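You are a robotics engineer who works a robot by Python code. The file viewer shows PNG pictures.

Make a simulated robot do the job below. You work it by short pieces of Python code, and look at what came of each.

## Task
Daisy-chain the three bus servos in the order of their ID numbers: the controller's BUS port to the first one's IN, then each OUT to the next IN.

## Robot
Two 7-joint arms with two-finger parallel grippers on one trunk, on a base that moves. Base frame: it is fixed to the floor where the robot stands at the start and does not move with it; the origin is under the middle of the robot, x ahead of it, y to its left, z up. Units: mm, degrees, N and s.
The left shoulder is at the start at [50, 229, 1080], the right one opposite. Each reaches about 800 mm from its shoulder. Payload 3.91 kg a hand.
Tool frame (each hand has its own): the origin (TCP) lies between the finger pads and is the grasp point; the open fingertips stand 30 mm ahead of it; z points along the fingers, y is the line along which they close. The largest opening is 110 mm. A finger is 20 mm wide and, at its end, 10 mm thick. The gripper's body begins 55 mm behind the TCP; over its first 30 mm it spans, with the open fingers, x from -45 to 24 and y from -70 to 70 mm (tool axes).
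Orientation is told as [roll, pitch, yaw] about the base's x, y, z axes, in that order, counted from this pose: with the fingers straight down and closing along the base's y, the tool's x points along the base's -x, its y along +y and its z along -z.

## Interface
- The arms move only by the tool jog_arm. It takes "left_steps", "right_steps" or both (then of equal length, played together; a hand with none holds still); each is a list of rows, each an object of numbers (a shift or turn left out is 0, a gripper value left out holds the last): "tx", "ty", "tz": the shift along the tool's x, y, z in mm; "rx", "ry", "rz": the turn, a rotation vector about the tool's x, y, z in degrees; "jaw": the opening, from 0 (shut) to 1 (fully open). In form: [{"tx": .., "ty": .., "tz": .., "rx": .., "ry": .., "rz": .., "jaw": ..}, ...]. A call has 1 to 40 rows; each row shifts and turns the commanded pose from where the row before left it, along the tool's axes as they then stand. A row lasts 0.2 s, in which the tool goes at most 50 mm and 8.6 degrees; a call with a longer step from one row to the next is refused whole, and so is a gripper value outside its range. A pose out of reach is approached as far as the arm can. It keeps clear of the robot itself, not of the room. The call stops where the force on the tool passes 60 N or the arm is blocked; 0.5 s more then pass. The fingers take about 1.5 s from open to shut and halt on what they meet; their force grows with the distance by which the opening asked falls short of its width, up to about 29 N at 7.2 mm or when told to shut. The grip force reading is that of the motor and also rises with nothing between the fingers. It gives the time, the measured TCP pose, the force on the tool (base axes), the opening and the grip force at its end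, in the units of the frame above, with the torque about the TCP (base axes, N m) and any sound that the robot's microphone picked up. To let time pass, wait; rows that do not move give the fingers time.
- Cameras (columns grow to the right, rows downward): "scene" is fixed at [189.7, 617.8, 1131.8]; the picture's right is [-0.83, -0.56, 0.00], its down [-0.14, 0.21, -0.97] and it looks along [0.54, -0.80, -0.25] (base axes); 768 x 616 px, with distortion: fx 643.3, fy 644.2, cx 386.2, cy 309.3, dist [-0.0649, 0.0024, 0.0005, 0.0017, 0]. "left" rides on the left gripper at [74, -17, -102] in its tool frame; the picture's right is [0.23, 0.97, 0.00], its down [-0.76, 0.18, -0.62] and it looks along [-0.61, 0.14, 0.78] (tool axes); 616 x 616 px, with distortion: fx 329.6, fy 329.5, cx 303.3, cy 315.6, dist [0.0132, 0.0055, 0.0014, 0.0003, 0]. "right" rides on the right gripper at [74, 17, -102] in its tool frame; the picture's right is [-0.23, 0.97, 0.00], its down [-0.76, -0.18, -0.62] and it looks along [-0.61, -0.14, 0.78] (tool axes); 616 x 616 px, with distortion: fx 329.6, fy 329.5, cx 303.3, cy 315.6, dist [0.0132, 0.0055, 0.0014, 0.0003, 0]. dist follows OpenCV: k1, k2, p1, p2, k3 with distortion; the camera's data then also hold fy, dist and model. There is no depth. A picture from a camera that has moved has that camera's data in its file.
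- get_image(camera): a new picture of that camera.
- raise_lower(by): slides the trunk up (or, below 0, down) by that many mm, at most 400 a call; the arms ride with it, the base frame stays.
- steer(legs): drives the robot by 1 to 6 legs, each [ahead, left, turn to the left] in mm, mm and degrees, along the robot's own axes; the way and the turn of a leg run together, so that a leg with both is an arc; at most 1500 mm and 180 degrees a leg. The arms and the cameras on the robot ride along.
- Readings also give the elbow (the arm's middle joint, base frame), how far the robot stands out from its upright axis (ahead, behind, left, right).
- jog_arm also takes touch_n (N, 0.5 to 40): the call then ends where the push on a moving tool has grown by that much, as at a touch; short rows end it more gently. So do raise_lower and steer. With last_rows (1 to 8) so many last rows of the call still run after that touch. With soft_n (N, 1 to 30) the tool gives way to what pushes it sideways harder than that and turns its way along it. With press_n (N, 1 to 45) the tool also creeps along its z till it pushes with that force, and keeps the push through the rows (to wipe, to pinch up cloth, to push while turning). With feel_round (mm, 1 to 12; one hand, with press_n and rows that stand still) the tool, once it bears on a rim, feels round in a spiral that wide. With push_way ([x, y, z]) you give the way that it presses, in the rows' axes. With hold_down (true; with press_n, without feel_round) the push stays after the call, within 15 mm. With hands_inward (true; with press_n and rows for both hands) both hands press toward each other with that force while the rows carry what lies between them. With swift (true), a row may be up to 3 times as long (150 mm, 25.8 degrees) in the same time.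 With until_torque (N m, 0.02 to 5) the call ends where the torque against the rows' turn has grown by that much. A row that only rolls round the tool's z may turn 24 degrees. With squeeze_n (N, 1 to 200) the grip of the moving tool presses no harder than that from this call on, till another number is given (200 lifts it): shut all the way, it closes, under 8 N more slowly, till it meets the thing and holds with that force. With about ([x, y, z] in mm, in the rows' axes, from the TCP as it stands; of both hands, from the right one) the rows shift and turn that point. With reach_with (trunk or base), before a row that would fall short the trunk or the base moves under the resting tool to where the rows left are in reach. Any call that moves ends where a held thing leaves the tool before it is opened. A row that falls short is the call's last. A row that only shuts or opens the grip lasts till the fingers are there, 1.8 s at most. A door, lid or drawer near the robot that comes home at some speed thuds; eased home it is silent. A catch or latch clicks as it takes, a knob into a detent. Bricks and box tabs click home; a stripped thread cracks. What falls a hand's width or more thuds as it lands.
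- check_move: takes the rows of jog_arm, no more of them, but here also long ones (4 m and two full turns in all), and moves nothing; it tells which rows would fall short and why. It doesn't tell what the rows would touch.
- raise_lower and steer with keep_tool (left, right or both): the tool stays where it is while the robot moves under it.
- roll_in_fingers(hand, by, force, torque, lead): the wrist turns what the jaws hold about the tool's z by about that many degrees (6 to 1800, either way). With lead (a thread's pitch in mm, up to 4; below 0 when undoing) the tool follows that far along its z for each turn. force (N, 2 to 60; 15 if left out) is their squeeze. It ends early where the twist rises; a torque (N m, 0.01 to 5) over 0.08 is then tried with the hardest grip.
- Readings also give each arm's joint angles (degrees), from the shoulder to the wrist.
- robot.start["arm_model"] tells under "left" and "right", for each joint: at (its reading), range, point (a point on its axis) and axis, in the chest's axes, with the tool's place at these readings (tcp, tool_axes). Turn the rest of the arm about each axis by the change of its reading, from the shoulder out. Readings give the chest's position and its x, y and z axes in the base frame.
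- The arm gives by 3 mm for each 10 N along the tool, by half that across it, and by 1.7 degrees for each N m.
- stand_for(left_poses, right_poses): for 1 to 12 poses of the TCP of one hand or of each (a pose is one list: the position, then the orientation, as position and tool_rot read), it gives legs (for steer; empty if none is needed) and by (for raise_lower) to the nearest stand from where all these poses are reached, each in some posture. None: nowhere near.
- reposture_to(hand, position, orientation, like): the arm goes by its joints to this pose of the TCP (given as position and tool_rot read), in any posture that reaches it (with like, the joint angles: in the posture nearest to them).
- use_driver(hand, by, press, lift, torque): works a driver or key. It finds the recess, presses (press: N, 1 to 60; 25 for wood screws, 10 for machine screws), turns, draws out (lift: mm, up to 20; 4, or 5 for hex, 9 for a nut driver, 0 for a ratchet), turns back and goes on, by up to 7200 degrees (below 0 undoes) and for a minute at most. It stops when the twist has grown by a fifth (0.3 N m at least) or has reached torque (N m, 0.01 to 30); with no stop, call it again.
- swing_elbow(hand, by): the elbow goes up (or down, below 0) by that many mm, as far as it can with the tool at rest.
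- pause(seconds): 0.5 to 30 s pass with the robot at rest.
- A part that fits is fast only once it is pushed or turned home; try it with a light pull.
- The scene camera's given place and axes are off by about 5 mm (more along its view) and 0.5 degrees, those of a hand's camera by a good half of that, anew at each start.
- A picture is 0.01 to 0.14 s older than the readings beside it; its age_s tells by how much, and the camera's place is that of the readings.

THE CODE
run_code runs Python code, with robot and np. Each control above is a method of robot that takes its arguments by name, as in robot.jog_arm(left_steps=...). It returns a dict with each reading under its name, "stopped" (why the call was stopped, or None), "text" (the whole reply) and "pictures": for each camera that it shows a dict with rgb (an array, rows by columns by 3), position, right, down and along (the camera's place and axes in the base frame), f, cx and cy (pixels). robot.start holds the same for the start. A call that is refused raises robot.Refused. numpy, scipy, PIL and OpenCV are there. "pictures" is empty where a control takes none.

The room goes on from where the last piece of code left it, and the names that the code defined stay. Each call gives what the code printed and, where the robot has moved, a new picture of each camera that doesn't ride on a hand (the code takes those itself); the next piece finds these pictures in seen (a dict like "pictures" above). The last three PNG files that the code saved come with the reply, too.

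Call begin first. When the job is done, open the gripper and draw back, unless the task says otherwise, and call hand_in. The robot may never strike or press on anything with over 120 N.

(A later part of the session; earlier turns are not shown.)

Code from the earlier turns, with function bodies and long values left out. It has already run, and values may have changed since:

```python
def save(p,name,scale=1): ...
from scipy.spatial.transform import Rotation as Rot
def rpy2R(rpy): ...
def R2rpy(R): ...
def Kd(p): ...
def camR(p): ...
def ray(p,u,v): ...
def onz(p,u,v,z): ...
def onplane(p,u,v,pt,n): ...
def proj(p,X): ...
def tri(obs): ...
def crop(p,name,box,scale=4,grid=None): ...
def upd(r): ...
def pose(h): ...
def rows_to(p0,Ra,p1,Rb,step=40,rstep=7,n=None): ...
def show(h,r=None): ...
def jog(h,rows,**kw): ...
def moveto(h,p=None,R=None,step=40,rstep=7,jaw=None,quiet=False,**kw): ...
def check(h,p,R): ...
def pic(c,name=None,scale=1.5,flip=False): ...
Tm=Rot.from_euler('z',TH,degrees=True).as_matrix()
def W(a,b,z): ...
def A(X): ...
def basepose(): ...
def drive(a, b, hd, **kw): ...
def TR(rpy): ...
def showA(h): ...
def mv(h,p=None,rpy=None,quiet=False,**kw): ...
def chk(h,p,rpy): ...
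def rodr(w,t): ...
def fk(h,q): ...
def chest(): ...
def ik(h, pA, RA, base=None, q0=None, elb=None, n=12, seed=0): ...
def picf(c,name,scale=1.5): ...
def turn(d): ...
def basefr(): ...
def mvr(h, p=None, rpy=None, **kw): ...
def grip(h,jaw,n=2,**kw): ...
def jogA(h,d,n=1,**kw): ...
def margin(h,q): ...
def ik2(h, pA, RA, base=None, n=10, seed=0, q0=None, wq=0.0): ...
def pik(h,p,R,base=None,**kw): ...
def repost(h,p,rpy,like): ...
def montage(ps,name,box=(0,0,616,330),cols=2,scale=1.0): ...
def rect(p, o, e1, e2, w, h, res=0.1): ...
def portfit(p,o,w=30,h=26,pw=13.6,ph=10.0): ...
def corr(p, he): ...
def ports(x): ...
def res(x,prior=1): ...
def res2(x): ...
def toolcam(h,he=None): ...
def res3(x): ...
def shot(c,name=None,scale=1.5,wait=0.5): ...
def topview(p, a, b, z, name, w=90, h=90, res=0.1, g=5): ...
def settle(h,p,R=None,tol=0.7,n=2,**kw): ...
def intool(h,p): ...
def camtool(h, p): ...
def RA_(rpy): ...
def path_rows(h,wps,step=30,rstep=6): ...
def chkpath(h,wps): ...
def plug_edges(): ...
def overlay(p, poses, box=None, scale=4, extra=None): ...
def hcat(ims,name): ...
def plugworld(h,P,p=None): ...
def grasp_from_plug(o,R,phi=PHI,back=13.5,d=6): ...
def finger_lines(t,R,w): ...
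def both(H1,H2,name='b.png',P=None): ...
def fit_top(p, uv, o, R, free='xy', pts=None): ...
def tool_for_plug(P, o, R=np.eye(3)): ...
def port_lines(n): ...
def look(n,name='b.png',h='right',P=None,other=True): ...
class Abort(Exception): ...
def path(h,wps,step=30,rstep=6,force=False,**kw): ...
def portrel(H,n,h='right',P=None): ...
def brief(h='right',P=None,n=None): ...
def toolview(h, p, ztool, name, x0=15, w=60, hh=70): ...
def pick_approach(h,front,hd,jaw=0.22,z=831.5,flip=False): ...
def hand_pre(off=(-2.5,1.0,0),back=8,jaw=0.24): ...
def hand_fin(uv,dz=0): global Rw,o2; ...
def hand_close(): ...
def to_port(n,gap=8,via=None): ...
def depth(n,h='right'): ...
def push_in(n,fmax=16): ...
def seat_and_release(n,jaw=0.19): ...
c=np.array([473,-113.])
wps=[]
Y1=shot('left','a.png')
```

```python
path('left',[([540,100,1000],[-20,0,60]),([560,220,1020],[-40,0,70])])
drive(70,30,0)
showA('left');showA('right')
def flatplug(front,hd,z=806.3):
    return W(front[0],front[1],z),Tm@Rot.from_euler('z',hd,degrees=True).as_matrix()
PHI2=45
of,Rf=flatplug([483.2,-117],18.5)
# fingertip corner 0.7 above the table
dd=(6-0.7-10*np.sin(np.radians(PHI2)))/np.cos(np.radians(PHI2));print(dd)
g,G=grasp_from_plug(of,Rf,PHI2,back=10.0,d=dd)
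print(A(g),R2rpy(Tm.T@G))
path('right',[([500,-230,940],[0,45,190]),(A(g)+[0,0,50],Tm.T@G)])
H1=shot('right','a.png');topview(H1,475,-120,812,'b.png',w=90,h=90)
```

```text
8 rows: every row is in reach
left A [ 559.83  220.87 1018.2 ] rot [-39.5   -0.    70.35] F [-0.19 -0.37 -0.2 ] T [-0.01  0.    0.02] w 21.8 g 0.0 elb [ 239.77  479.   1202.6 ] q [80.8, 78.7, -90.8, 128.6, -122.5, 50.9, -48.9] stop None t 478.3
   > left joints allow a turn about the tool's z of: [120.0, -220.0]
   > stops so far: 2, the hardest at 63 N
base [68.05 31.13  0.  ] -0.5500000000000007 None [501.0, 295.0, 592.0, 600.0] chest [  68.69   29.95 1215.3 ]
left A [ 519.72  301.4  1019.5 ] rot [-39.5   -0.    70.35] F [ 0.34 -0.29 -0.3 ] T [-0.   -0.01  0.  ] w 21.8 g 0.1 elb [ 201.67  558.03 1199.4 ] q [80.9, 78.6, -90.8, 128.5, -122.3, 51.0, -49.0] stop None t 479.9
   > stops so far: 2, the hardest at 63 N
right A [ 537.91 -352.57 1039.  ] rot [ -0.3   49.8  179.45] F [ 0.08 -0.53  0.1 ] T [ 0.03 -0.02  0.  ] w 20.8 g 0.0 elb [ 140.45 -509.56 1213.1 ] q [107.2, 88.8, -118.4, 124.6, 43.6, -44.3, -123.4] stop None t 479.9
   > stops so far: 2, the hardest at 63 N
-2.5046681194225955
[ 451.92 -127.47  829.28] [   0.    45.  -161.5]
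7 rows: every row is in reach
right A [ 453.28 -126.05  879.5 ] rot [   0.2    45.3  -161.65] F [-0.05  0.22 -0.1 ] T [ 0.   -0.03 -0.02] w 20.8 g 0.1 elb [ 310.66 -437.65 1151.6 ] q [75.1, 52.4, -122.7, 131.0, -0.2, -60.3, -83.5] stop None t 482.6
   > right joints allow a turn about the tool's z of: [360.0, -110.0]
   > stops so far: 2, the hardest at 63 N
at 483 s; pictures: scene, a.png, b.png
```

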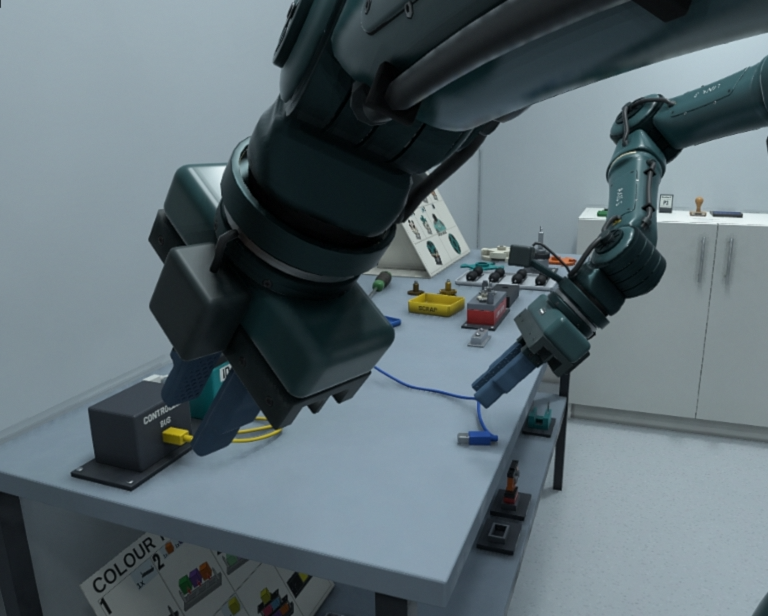

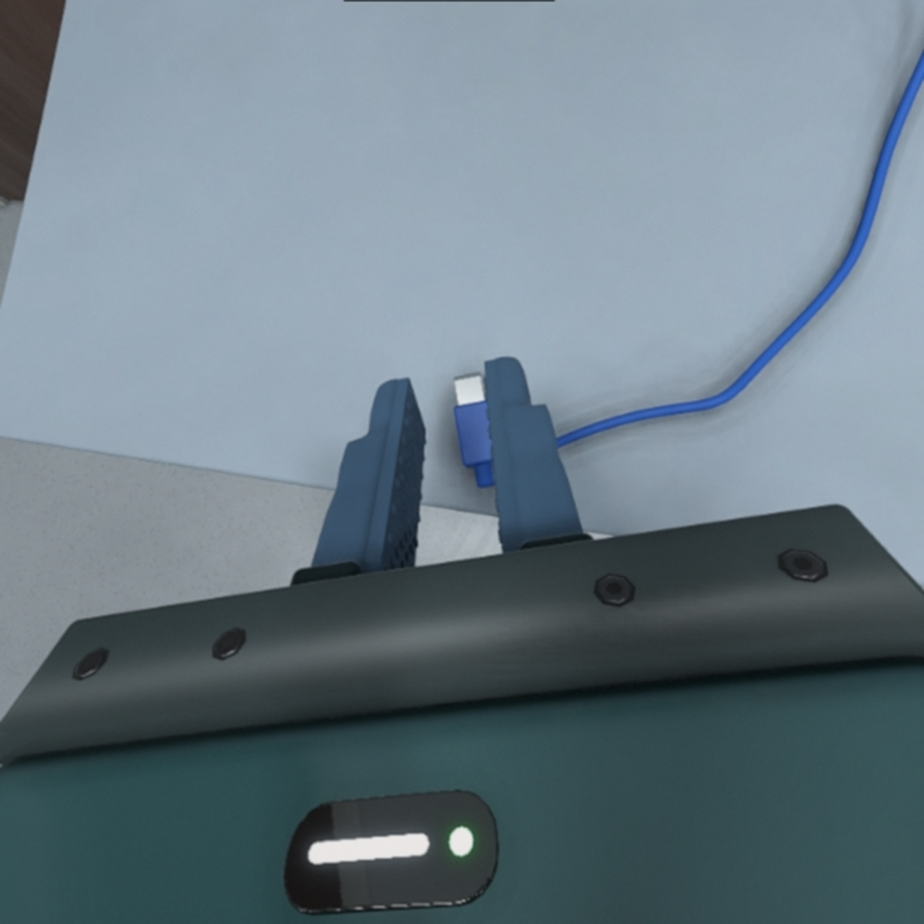

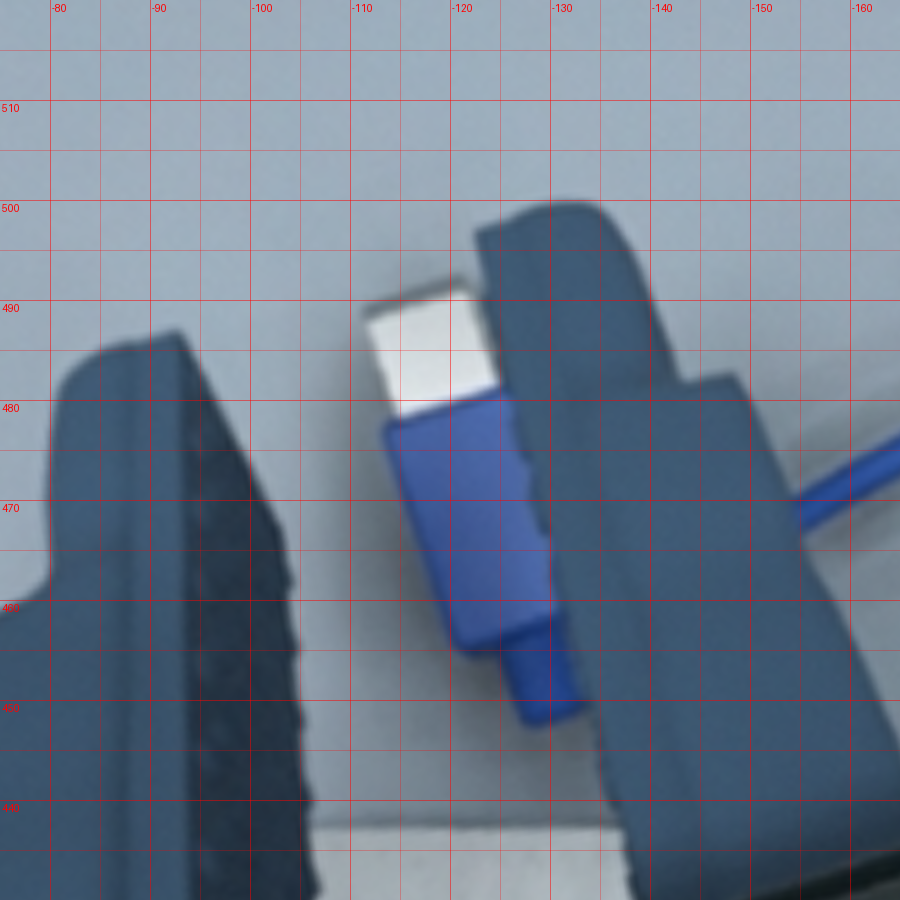

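```python
of,Rf=flatplug([479.7,-120],18.5)
g,G=grasp_from_plug(of,Rf,PHI2,back=7.7,d=dd)
path('right',[(A(g)+[0,0,15],Tm.T@G)],step=8,touch_n=3)
H1=shot('right');topview(H1,472,-120,812.3,'a.png',w=70,h=70)
overlay(H1,[(of,Rf)]).save('b.png');print(A(camtool('right',H1)[0]))
```

```text
1 rows: every row is in reach
right A [ 450.33 -130.7   842.9 ] rot [   0.     45.1  -161.25] F [-0.25  0.26 -0.4 ] T [ 0.01 -0.   -0.04] w 20.8 g 0.0 elb [ 305.12 -431.52 1130.7 ] q [70.1, 51.4, -123.4, 125.9, -6.1, -57.4, -81.0] stop None t 484.9
   > right joints allow a turn about the tool's z of: [360.0, -110.0]
   > stops so far: 2, the hardest at 63 N
[ 449.64 -131.86  845.78]
at 485 s; pictures: scene, a.png, b.png
```

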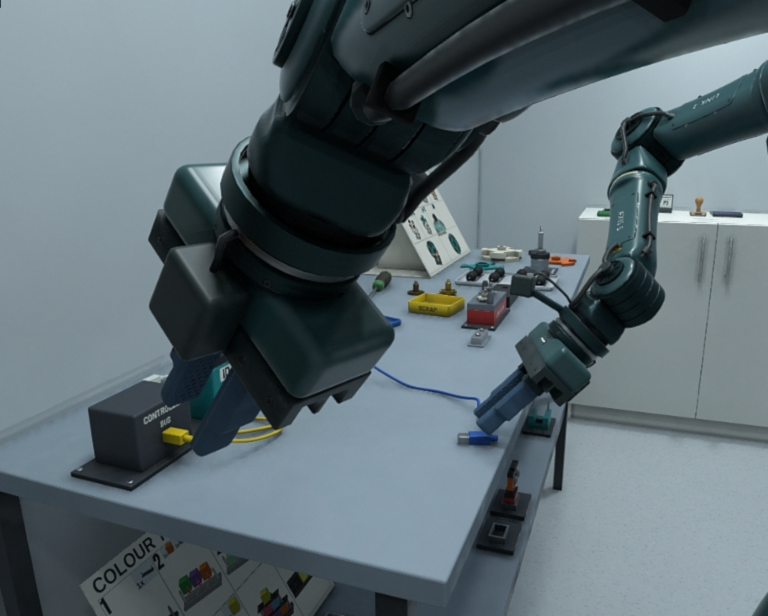

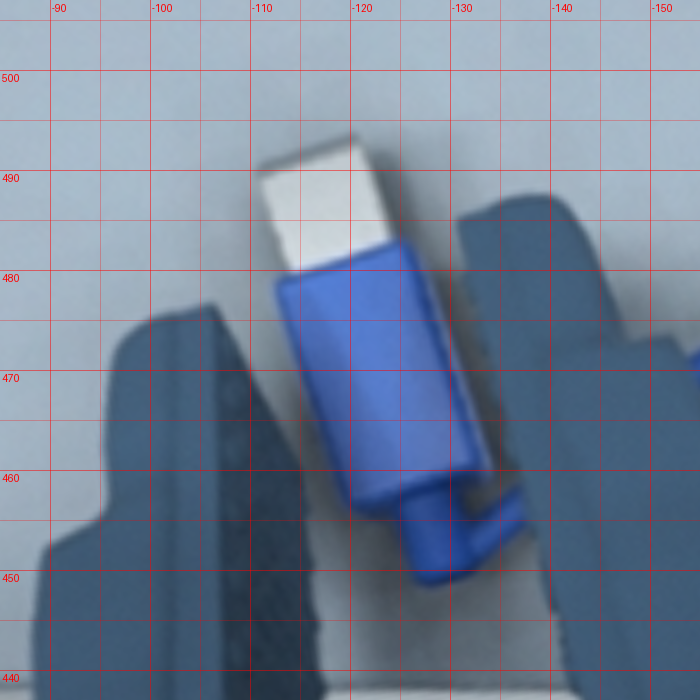

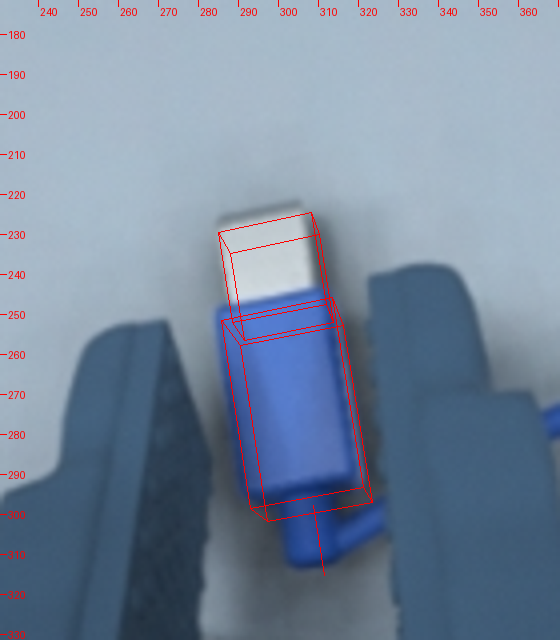

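```python
of,Rf=flatplug([481.2,-119.1],18.7)
g,G=grasp_from_plug(of,Rf,PHI2,back=7.7,d=dd)
d=A(g-camtool('right',H1)[0]);print(d)
jogA('right',[d[0],d[1],-6],2)
jogA('right',[0,0,-14],14,touch_n=2.5);showA('right')
upd(robot.pause(seconds=0.5));showA('right')
H1=shot('right')
PRf=(G.T@(of-g),G.T@Rf);print(PRf)
overlay(H1,[plugworld('right',PRf,H1)]).save('b.png')
```

```text
[  2.49   2.92 -16.49]
right A [ 452.44 -128.73  828.2 ] rot [   0.     45.1  -161.25] F [-0.56  0.23  0.9 ] T [0.02 0.01 0.02] w 20.8 g 0.1 elb [ 310.79 -422.69 1126.7 ] q [68.7, 49.1, -124.2, 122.6, -8.1, -56.7, -78.6] stop stopped in row 13 (right hand): the force on the tool changed by as much as was asked; the commanded pose now lies on the row's line, as far along as the tool got t 489.2
   > right joints allow a turn about the tool's z of: [360.0, -110.0]
   > stops so far: 2, the hardest at 63 N
   > stopped in row 13 (right hand): the force on the tool changed by as much as was asked; the commanded pose now lies on the row's line, as far along as the tool got
right A [ 452.46 -128.63  828.2 ] rot [   0.     45.1  -161.25] F [-0.76  0.69  0.5 ] T [-0.01  0.    0.  ] w 20.8 g 0.0 elb [ 310.79 -422.69 1126.7 ] q [68.7, 49.1, -124.2, 122.6, -8.0, -56.7, -78.7] stop None t 489.8
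   > stops so far: 2, the hardest at 63 N
(array([ 5.44,  0.  , 37.95]), array([[ 0.71,  0.  ,  0.71],
       [-0.  , -1.  ,  0.  ],
       [ 0.71,  0.  , -0.71]]))
at 490 s; pictures: scene, b.png
```

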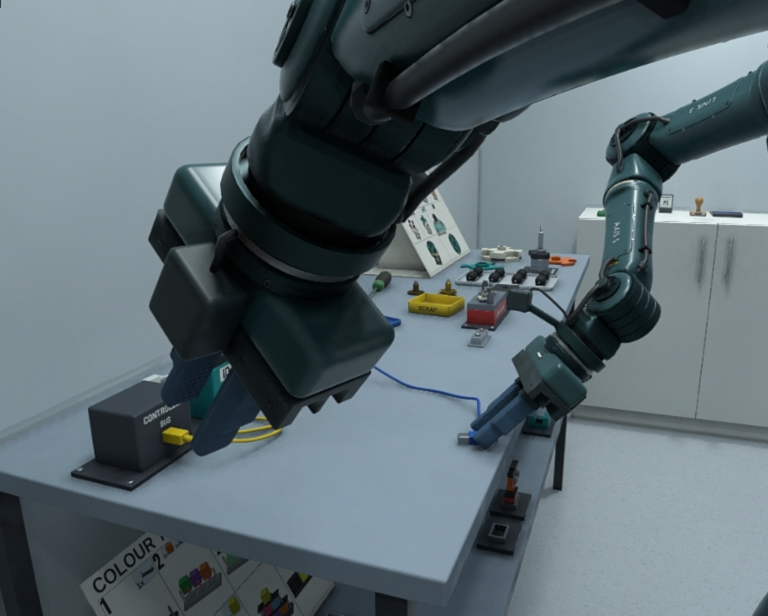

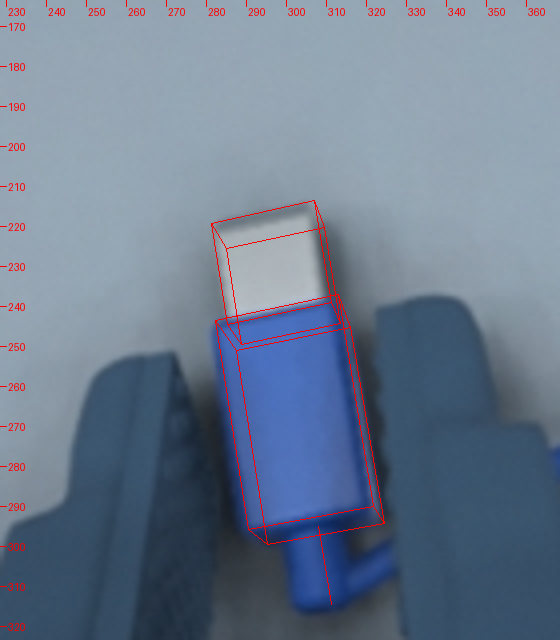

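```python
jogA('right',[0,0,0.3],1)
grip('right',0.0,n=3)
Ha=shot('right')
jogA('right',[10,0,30],4);showA('right')
Hb=shot('right')
PR=(PRf[0]+PRf[1]@np.array([-0.4,0,0.4]),PRf[1])
hcat([overlay(Ha,[plugworld('right',PR,Ha)]),overlay(Hb,[plugworld('right',PR,Hb)])],'b.png')
crop(robot.get_image(camera='scene')['pictures']['scene'],'a.png',(420,360,540,460),8)
```

```text
right A [ 454.28 -128.75  828.  ] rot [   0.1    44.7  -161.15] F [0.6  0.37 0.4 ] T [ 0.02 -0.05 -0.01] w 13.9 g 29.1 elb [ 316.25 -422.64 1125.4 ] q [69.2, 49.2, -124.3, 122.6, -7.1, -56.4, -79.1] stop None t 491.7
   > right joints allow a turn about the tool's z of: [360.0, -110.0]
   > stops so far: 2, the hardest at 63 N
right A [ 463.41 -127.51  858.9 ] rot [   0.1    44.7  -161.25] F [ 0.1  -0.02  0.3 ] T [-0.02 -0.03 -0.03] w 13.9 g 29.0 elb [ 314.65 -429.45 1145.  ] q [74.0, 50.7, -123.4, 126.0, -1.3, -56.6, -82.4] stop None t 493.3
   > right joints allow a turn about the tool's z of: [360.0, -110.0]
   > stops so far: 2, the hardest at 63 N
at 494 s; pictures: scene, b.png, a.png
```

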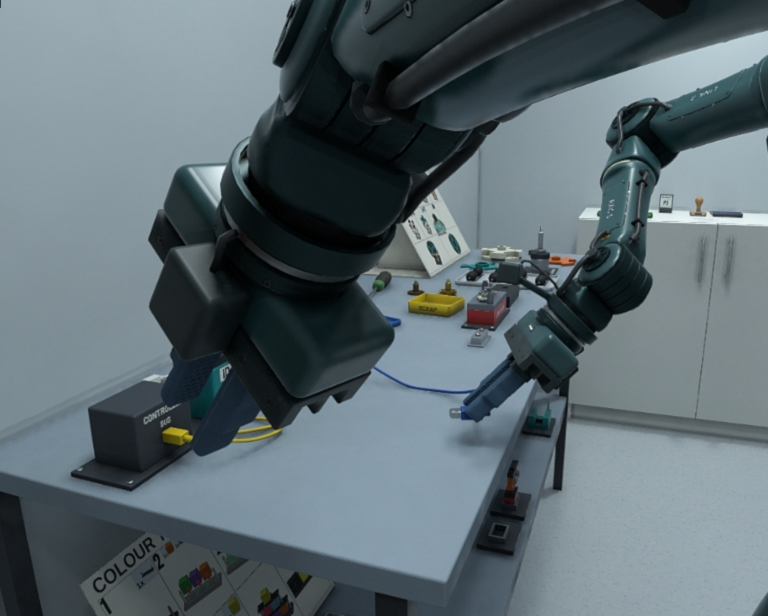

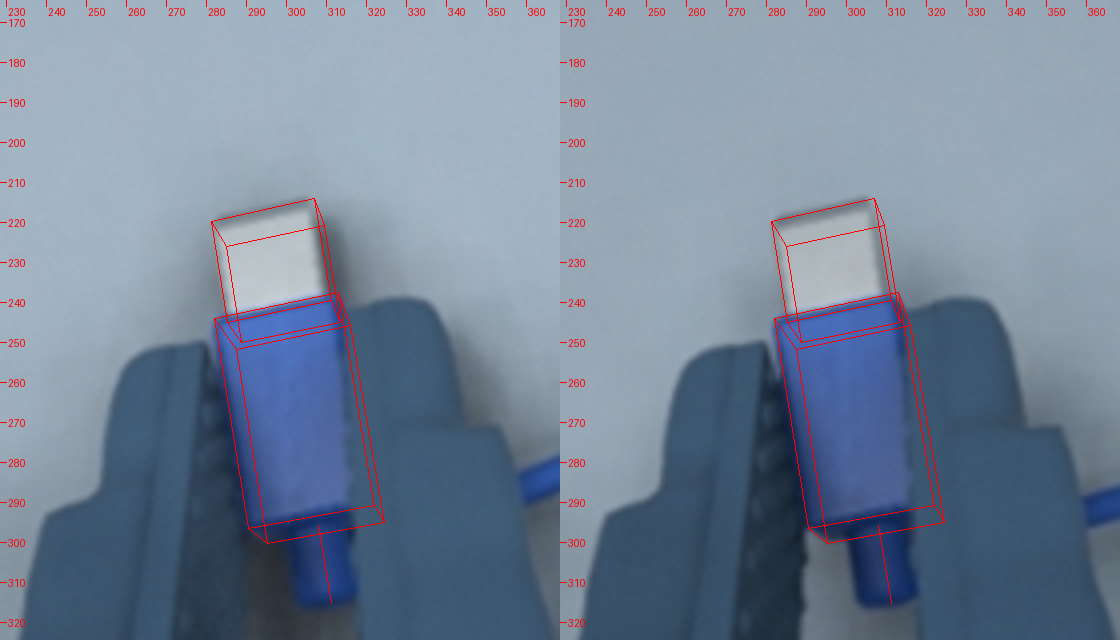

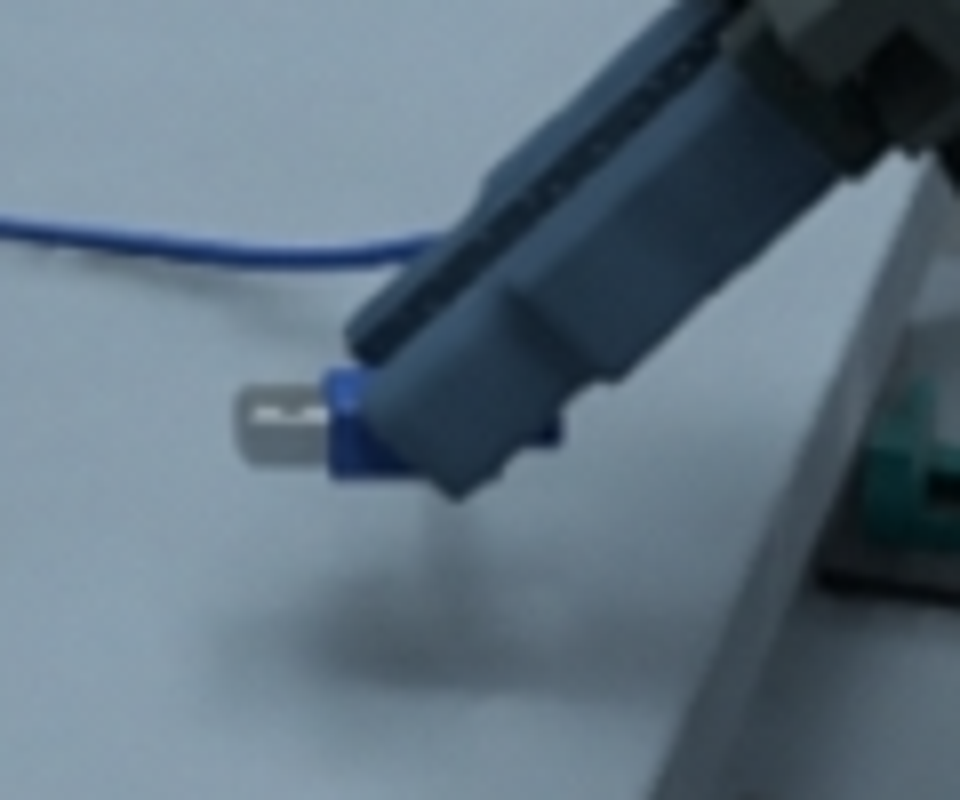

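```python
path('right',[([470,-120,880],[0,45,185])])
drive(150,60,0)
showA('right');showA('left')
jog('left',[dict(jaw=1.0)])
path('left',[([620,130,990],[-40,0,70]),([680,110,945],[-90,0,0])])
H1,H2=to_port('in2',via=[([620,-50,880],None)])
save(H1,'c.png',1.5)
```

```text
2 rows: every row is in reach
right A [ 470.44 -120.33  880.9 ] rot [   0.     45.   -175.35] F [-0.17 -0.27 -0.6 ] T [ 0.01  0.02 -0.02] w 13.9 g 29.4 elb [ 333.55 -407.19 1132.6 ] q [72.2, 45.3, -117.3, 128.0, 5.7, -73.8, -75.7] stop None t 494.9
   > right joints allow a turn about the tool's z of: [340.0, -120.0]
   > stops so far: 2, the hardest at 63 N
base [151.59  58.72   0.  ] 0.5500000000000007 None [486.0, 295.0, 591.0, 506.0] chest [ 151.61   57.48 1214.  ]
right A [553.49 -88.31 880.2 ] rot [  -0.1    45.1  -174.75] F [ 1.27 -0.3   0.8 ] T [-0.05  0.02  0.04] w 13.9 g 29.2 elb [ 419.38 -376.44 1136.1 ] q [72.2, 45.3, -117.4, 128.0, 5.7, -73.7, -75.8] stop None t 496.4
   > stops so far: 2, the hardest at 63 N
left A [ 598.73  334.17 1018.2 ] rot [-39.5   -0.1   70.85] F [-0.38 -0.32 -0.6 ] T [-0.01  0.02 -0.02] w 21.8 g 0.1 elb [ 278.73  589.92 1201.4 ] q [81.0, 78.7, -90.7, 128.5, -122.2, 51.1, -49.1] stop None t 496.4
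   > stops so far: 2, the hardest at 63 N
16 rows: every row is in reach
left A [680.43 109.56 946.7 ] rot [-90.     0.1    0.05] F [-0.37  0.6  -0.1 ] T [0.02 0.01 0.  ] w 109.6 g 0.1 elb [ 471.05  416.73 1130.8 ] q [74.7, 26.9, -119.5, 59.4, -150.9, -64.1, -43.3] stop None t 502.7
   > left joints allow a turn about the tool's z of: [130.0, -220.0]
   > stops so far: 2, the hardest at 63 N
5 rows: every row is in reach
right A [722.52 -69.86 853.2 ] rot [ -0.1   44.8  179.75] F [ 0.36  0.22 -0.2 ] T [-0.02 -0.01  0.01] w 13.9 g 28.9 elb [ 468.39 -306.62 1131.2 ] q [73.8, 29.6, -110.4, 90.0, 21.8, -55.2, -84.1] stop None t 511.0
   > right joints allow a turn about the tool's z of: [290.0, -120.0]
   > stops so far: 2, the hardest at 63 N
1 rows: every row is in reach
right A [731.02 -70.42 854.1 ] rot [   0.4    45.3  -179.65] F [ 0.14  0.17 -0.3 ] T [ 0.04  0.   -0.02] w 13.9 g 29.0 elb [ 468.9 -301.4 1133.7] q [73.9, 28.8, -110.3, 87.8, 22.1, -54.0, -85.0] stop None t 511.9
   > right joints allow a turn about the tool's z of: [290.0, -120.0]
   > stops so far: 2, the hardest at 63 N
tip by camera pose [-9.11 -1.6   0.15]
port seen [ 0.   0.1 -1.5] 0.94 port - tip [ 9.11  1.7  -1.65] plug axis [1. 0. 0.] wide [-0.  1. -0.]
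at 513 s; pictures: scene, b.png, c.png
```

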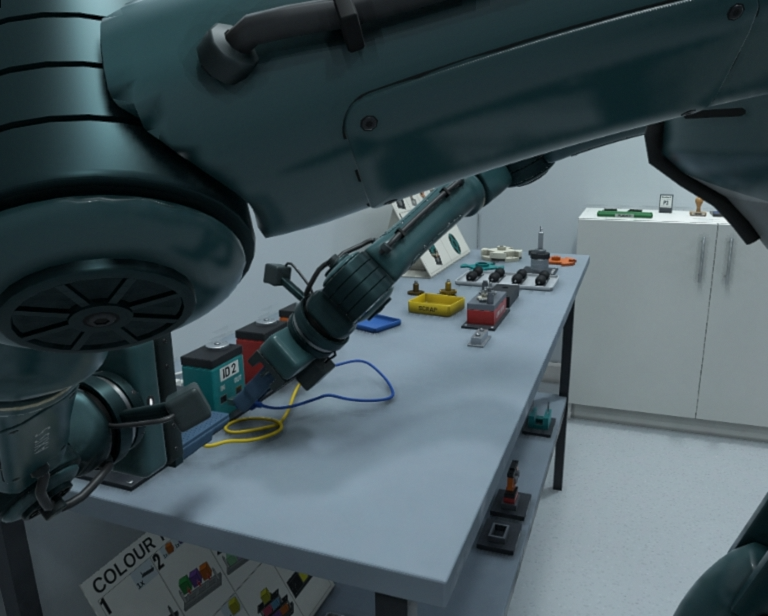

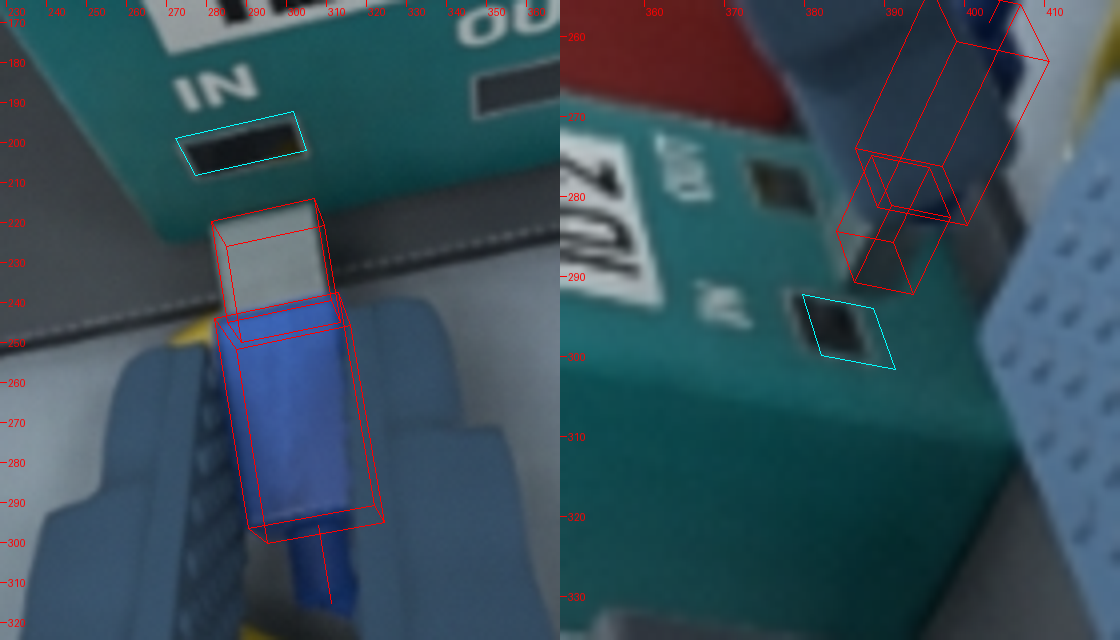

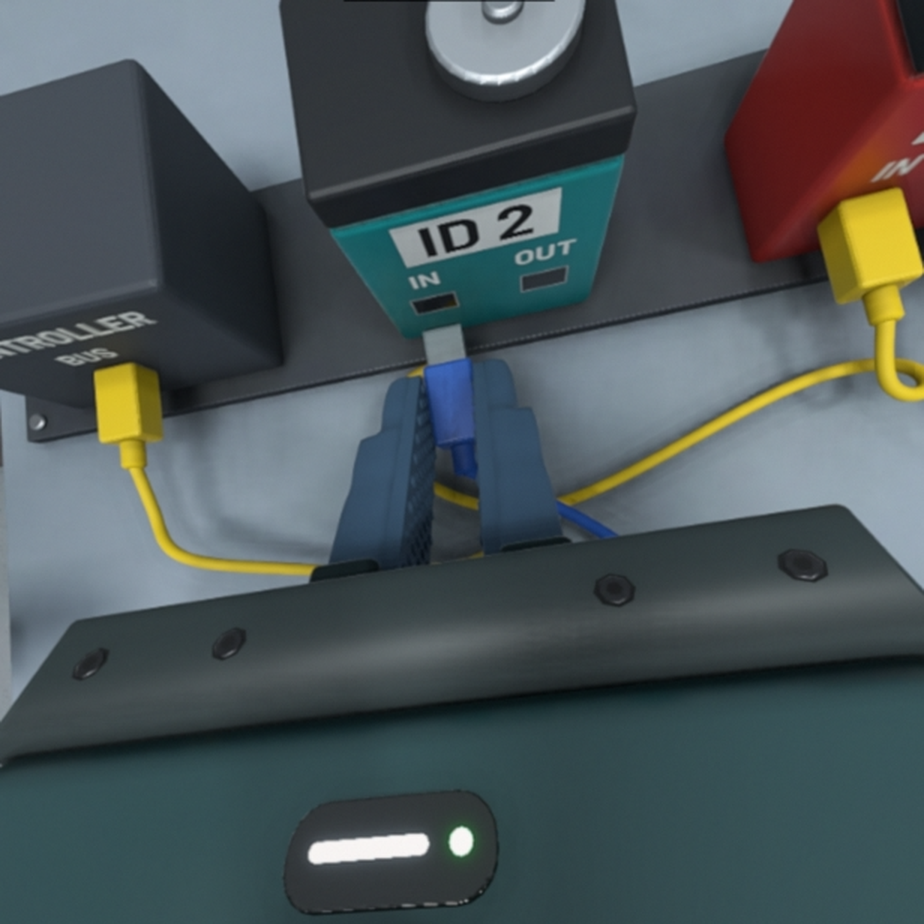

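```python
jogA('right',[5,1.6,-0.4],3)
H1,H2=look('in2','c.png');rel=portrel(H1,'in2')
if abs(rel[1])>0.4: jogA('right',[0,rel[1],0],1)
ok=push_in('in2');print(ok)
H1,H2=look('in2','a.png')
if ok: H1=seat_and_release('in2')
```

```text
tip by camera pose [-4.37  0.48  1.41]
port seen [ 0.   0.2 -1.4] 0.88 port - tip [ 4.37 -0.28 -2.81] plug axis [1. 0. 0.] wide [-0.  1. -0.]
tip [-0.77  1.57  0.79] F [ 0.17  0.27 -0.2 ] T [ 0.02 -0.    0.03] w 13.9 []
tip [-0.2   0.36  0.19] F [-0.5  -0.81 -0.3 ] T [-0.04 -0.   -0.02] w 13.9 []
tip [1.23 0.66 0.39] F [-0.96 -1.01  0.4 ] T [-0.03 -0.   -0.07] w 13.9 []
tip [2.56 0.2  1.14] F [-4.19 -2.1   0.5 ] T [-0.02  0.06 -0.07] w 13.9 []
tip [4.69 1.01 0.94] F [-3.01 -1.45 -0.5 ] T [-0.06  0.02 -0.05] w 13.9 []
tip [6.41 0.75 0.94] F [-5.29 -1.94  0.8 ] T [ 0.01  0.08 -0.12] w 13.9 []
tip [6.1  0.4  0.64] F [-7.35 -1.97  2.  ] T [-0.05  0.11 -0.1 ] w 13.9 []
tip [8.48 0.98 0.66] F [-10.22  -2.83   1.8 ] T [-0.08  0.1  -0.11] w 13.9 []
tip [11.09  1.07  1.14] F [-8.95 -3.54  2.3 ] T [-0.08  0.11 -0.1 ] w 13.9 []
tip [12.04  0.74  0.54] F [-8.7  -4.22  3.4 ] T [-0.1   0.05 -0.08] w 13.9 ['heard: snap']
tip [12.47  0.64  0.49] F [-9.99 -4.02  1.8 ] T [-0.06  0.14 -0.12] w 13.9 []
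True
tip by camera pose [11.61  0.47  1.91]
tip [12.7   0.48  0.61] F [-13.32  -2.92   3.4 ] T [-0.04  0.19 -0.1 ] w 13.9 []
tip [12.6   0.5   0.51] F [-8.29 -2.47  1.6 ] T [-0.07  0.16 -0.08] w 13.9 []
tip [12.62  0.56  0.72] F [-2.01 -0.25 -0.7 ] T [-0.06  0.08  0.  ] w 13.9 []
tip [12.66  0.65  0.69] F [-0.74 -0.54 -1.  ] T [-0.01  0.04 -0.03] w 13.9 []
tip [12.63  0.63  0.59] F [ 2.14 -0.09  0.  ] T [ 0.04 -0.03  0.02] w 13.9 []
tip [12.54  0.58  0.59] F [1.01 0.79 0.4 ] T [ 0.04 -0.02 -0.01] w 13.9 []
right A [753.07 -68.84 854.1 ] rot [   0.1    45.1  -179.75] F [-0.58  0.14 -0.2 ] T [0.02 0.01 0.02] w 20.8 g 0.1 elb [ 473.25 -291.22 1134.6 ] q [74.1, 26.6, -109.7, 82.4, 24.7, -51.1, -87.6] stop None t 527.6
   > right joints allow a turn about the tool's z of: [290.0, -110.0]
   > stops so far: 2, the hardest at 63 N
right A [717.92 -68.88 888.5 ] rot [   0.     45.1  -179.85] F [-0.36 -0.64  0.5 ] T [-0.06  0.01  0.01] w 20.8 g 0.0 elb [ 468.89 -316.29 1149.  ] q [77.3, 31.8, -109.1, 95.8, 24.6, -58.8, -86.1] stop None t 529.1
   > right joints allow a turn about the tool's z of: [300.0, -120.0]
   > stops so far: 2, the hardest at 63 N
at 530 s; pictures: scene, c.png, a.png, b.png
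```

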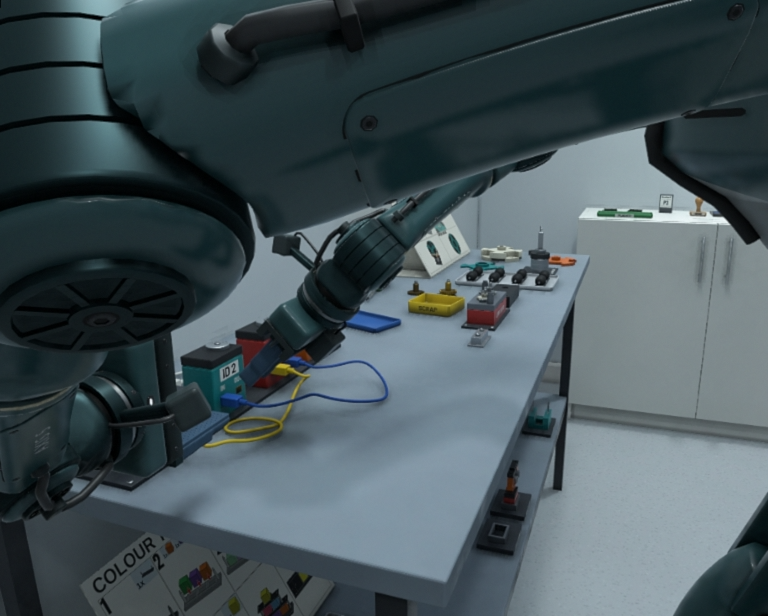

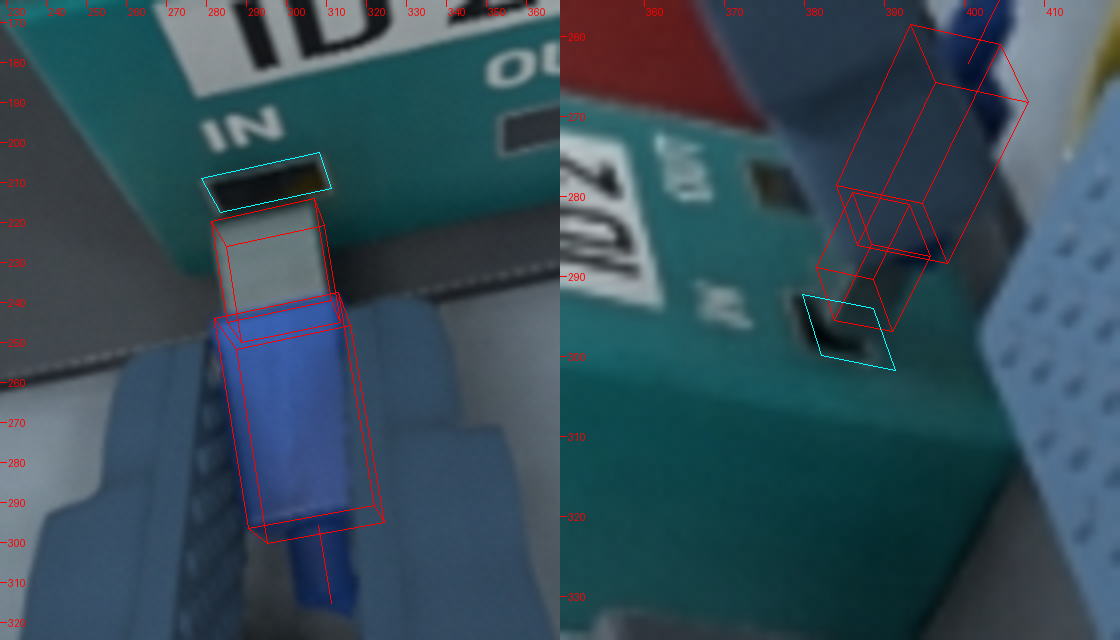

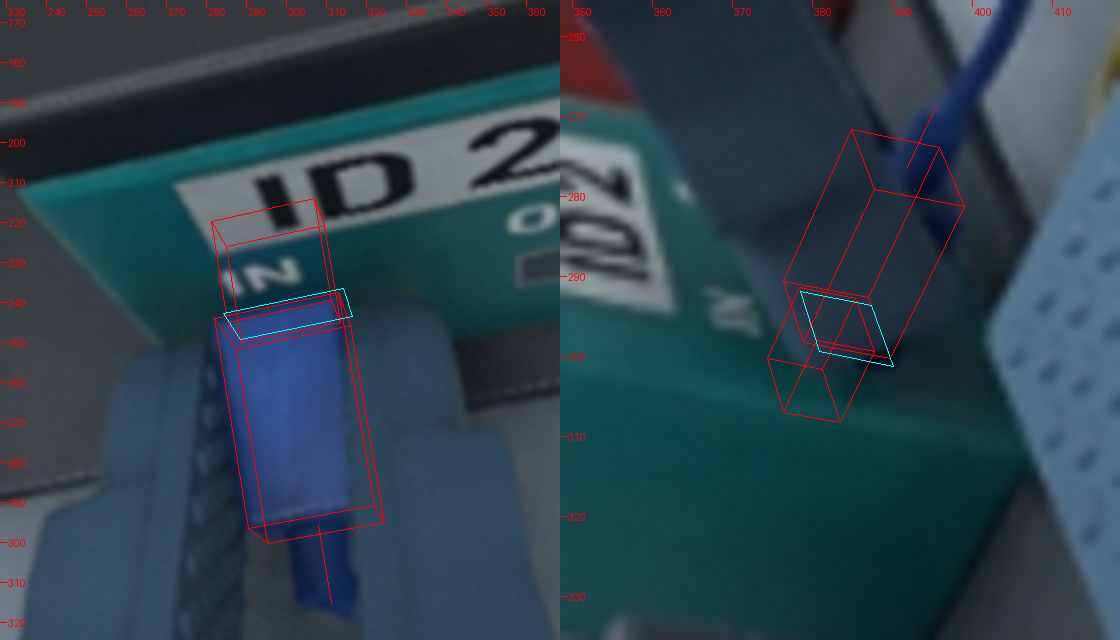

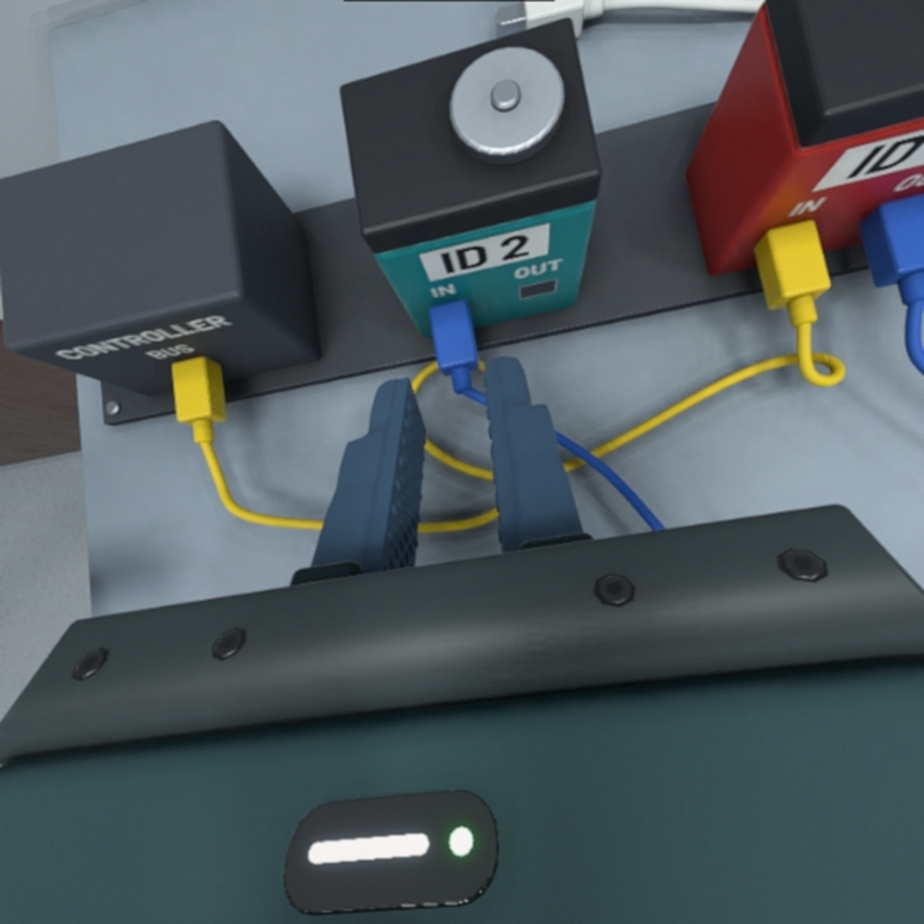

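```python
path('right',[([700,-120,960],[0,50,180]),([740,-200,1010],[0,50,180])])
H1=shot('right','a.png')
topview(H1,930,-270,812,'b.png',w=400,h=200,res=0.333,g=10)
path('right',[([620,-300,1100],[0,45,180])])
for B in [(165,-250,-70,1170),(165,-100,-70,1170),(165,-150,-50,1150),(165,-100,-90,1170)]:
    pik('left',[926,-122,831],[0,0,90],B,n=5,q0=np.array([70,60,-90,60,-100,80,40]))
```

```text
5 rows: every row is in reach
right A [ 738.93 -199.58 1012.1 ] rot [   0.1    49.9  -179.65] F [0.05 0.19 0.5 ] T [ 0.03 -0.02  0.02] w 20.8 g 0.2 elb [ 396.43 -413.26 1219.5 ] q [92.4, 54.8, -108.6, 105.4, 36.0, -49.8, -103.3] stop None t 531.4
   > right joints allow a turn about the tool's z of: [360.0, -90.0]
   > stops so far: 2, the hardest at 63 N
4 rows: every row is in reach
right A [ 619.03 -299.97 1097.2 ] rot [   0.2    45.3  -179.95] F [-0.46  0.21  0.2 ] T [0.04 0.   0.01] w 20.8 g 0.0 elb [ 240.93 -477.23 1224.4 ] q [106.6, 86.5, -104.1, 126.5, 59.4, -58.4, -130.5] stop None t 533.5
   > right joints allow a turn about the tool's z of: [300.0, -40.0]
   > stops so far: 2, the hardest at 63 N
left [ 926 -122  831] base (165, -250, -70, 1170)
     [  7. 100. -74.  56. -31.  49. -86.] m 47 elb [ 688. -114. 1204.]
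     [ -29.   58.   54.   56. -124.   90.  -76.] m 25 elb [ 631.  -67. 1032.]
     [  87.   56.  124.   56.   72.   63. -128.] m 23 elb [ 702. -275. 1152.]
left [ 926 -122  831] base (165, -100, -70, 1170)
     [ 19.  89. -50.  58. -74.  63. -55.] m 52 elb [ 695.   19. 1152.]
     [-12.  86. -15.  58. -78.  65. -54.] m 50 elb [ 692.   24. 1142.]
     [  -8.   66.   20.   58. -116.   86.  -57.] m 29 elb [ 666.   27. 1048.]
left [ 926 -122  831] base (165, -150, -50, 1150)
     [ 69.  64. -83.  48. -89.  75. -57.] m 40 elb [ 672.   20. 1097.]
     [ 78.  17. 101.  48. -87. -77.  73.] m 38 elb [ 640. -186. 1088.]
     [  46.   56.  -30.   48. -121.   89.  -60.] m 26 elb [ 657.   11. 1036.]
left [ 926 -122  831] base (165, -100, -90, 1170)
     [ -7. 103. -92.  58.  13.  45. -99.] m 44 elb [ 701. -155. 1218.]
     [ -45.   50.   71.   58. -123.   90.  -68.] m 21 elb [ 642.  -23. 1033.]
at 533 s; pictures: scene, a.png, b.png
```

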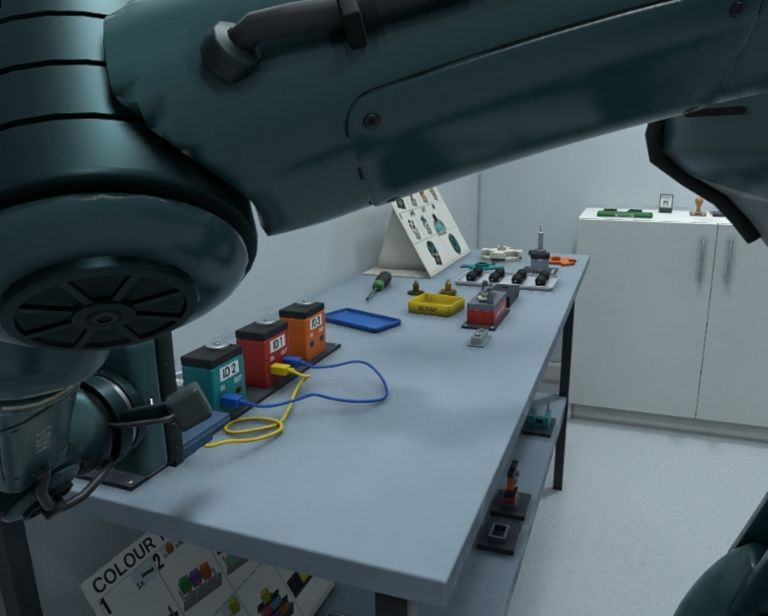

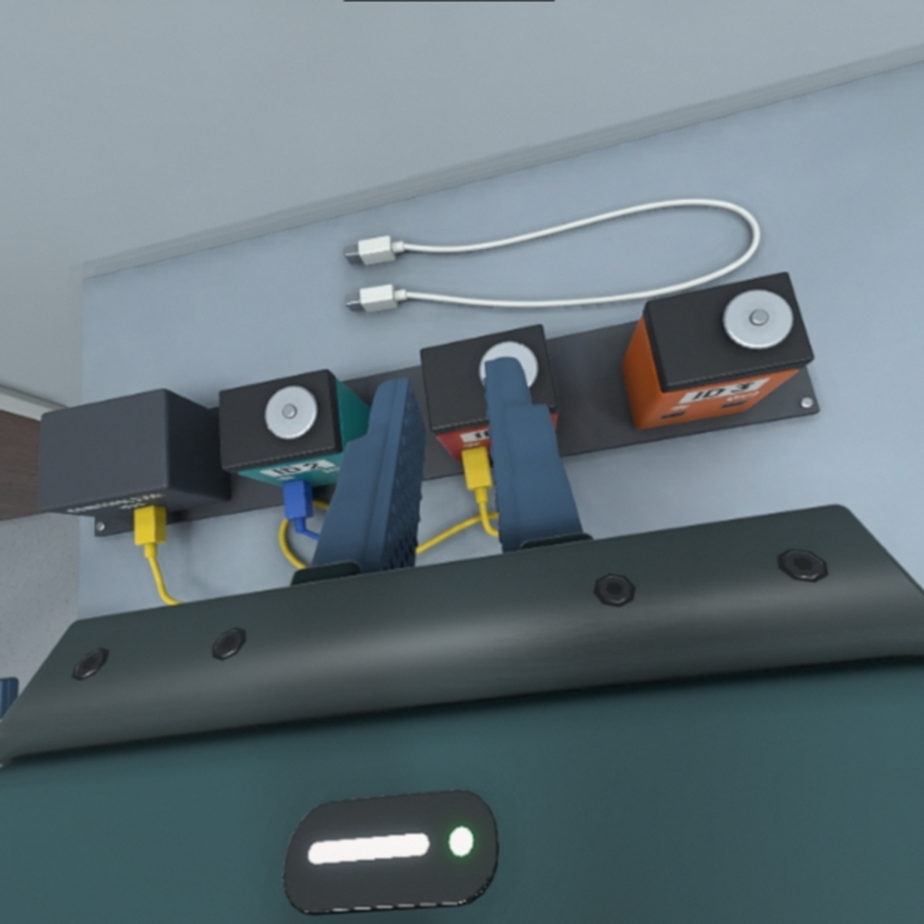

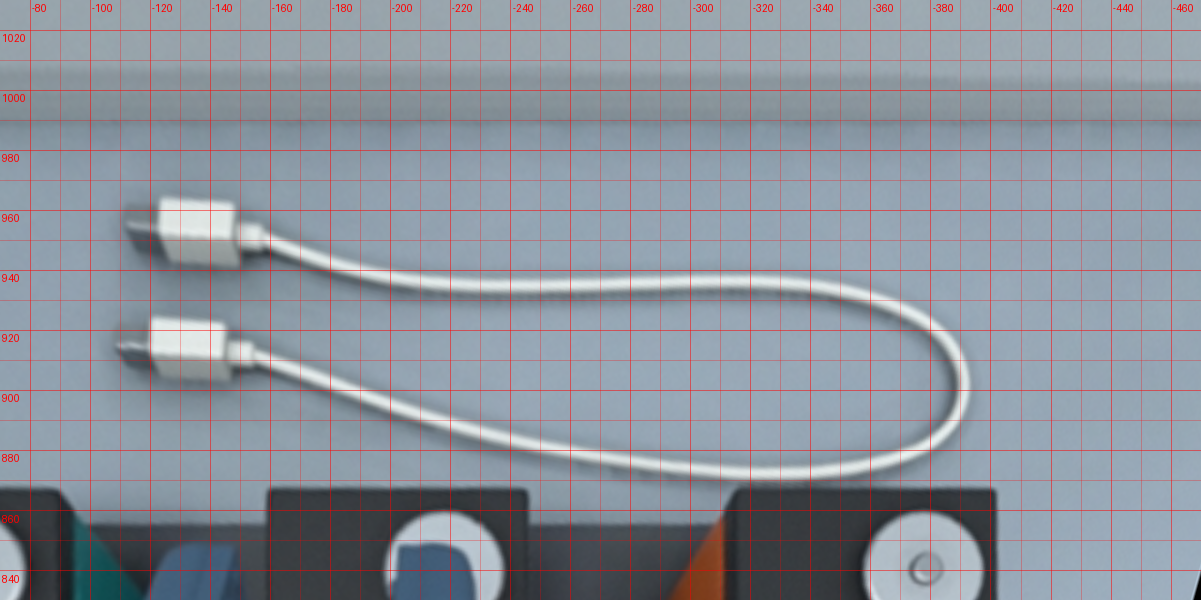

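```python
jog('left',[dict(jaw=0.3)])
path('left',[([660,110,1000],[-90,0,0]),([600,120,1030],[-40,0,70]),([570,200,1080],[0,0,130])])
drive(120,-150,-55)
drive(165,-150,-55)
showA('left');showA('right')
chkpath('left',[([760,-150,1050],[0,0,86]),([917,-130,960],[0,0,86]),([917,-109,831],[0,0,86])])
```

```text
22 rows: every row is in reach
left A [ 570.34  200.52 1078.7 ] rot [  0.3    0.2  130.15] F [ 0.42  1.34 -0.2 ] T [ 0.01 -0.01  0.  ] w 33.2 g 0.0 elb [ 452.89  474.84 1214.8 ] q [87.8, 39.5, -77.5, 109.6, -87.7, 100.8, 20.1] stop None t 541.1
   > left joints allow a turn about the tool's z of: [190.0, -150.0]
   > stops so far: 2, the hardest at 63 N
base [ 119.64 -151.15    0.  ] -55.55 None [506.0, 295.0, 474.0, 600.0] chest [ 117.17 -149.85 1215.4 ]
base [ 159.73 -145.38    0.  ] -54.95 None [506.0, 295.0, 476.0, 599.0] chest [ 162.86 -147.35 1216.2 ]
left A [ 518.91 -410.56 1078.3 ] rot [ 0.2   0.1  74.85] F [-0.49  0.53  0.  ] T [-0.01 -0.01 -0.01] w 33.2 g 0.0 elb [ 673.23 -161.4  1211.4 ] q [87.8, 39.5, -77.6, 109.7, -87.8, 100.8, 20.0] stop None t 547.1
   > stops so far: 2, the hardest at 63 N
right A [ 135.76 -736.73 1096.6 ] rot [  0.4   45.3  124.85] F [0.07 0.29 0.9 ] T [ 0.02  0.04 -0.03] w 20.8 g 0.0 elb [-226.92 -527.84 1222.3 ] q [106.7, 86.3, -104.1, 126.5, 59.5, -58.6, -130.5] stop None t 547.1
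   > stops so far: 2, the hardest at 63 N
15 rows: every row is in reach
at 547 s; pictures: scene
```

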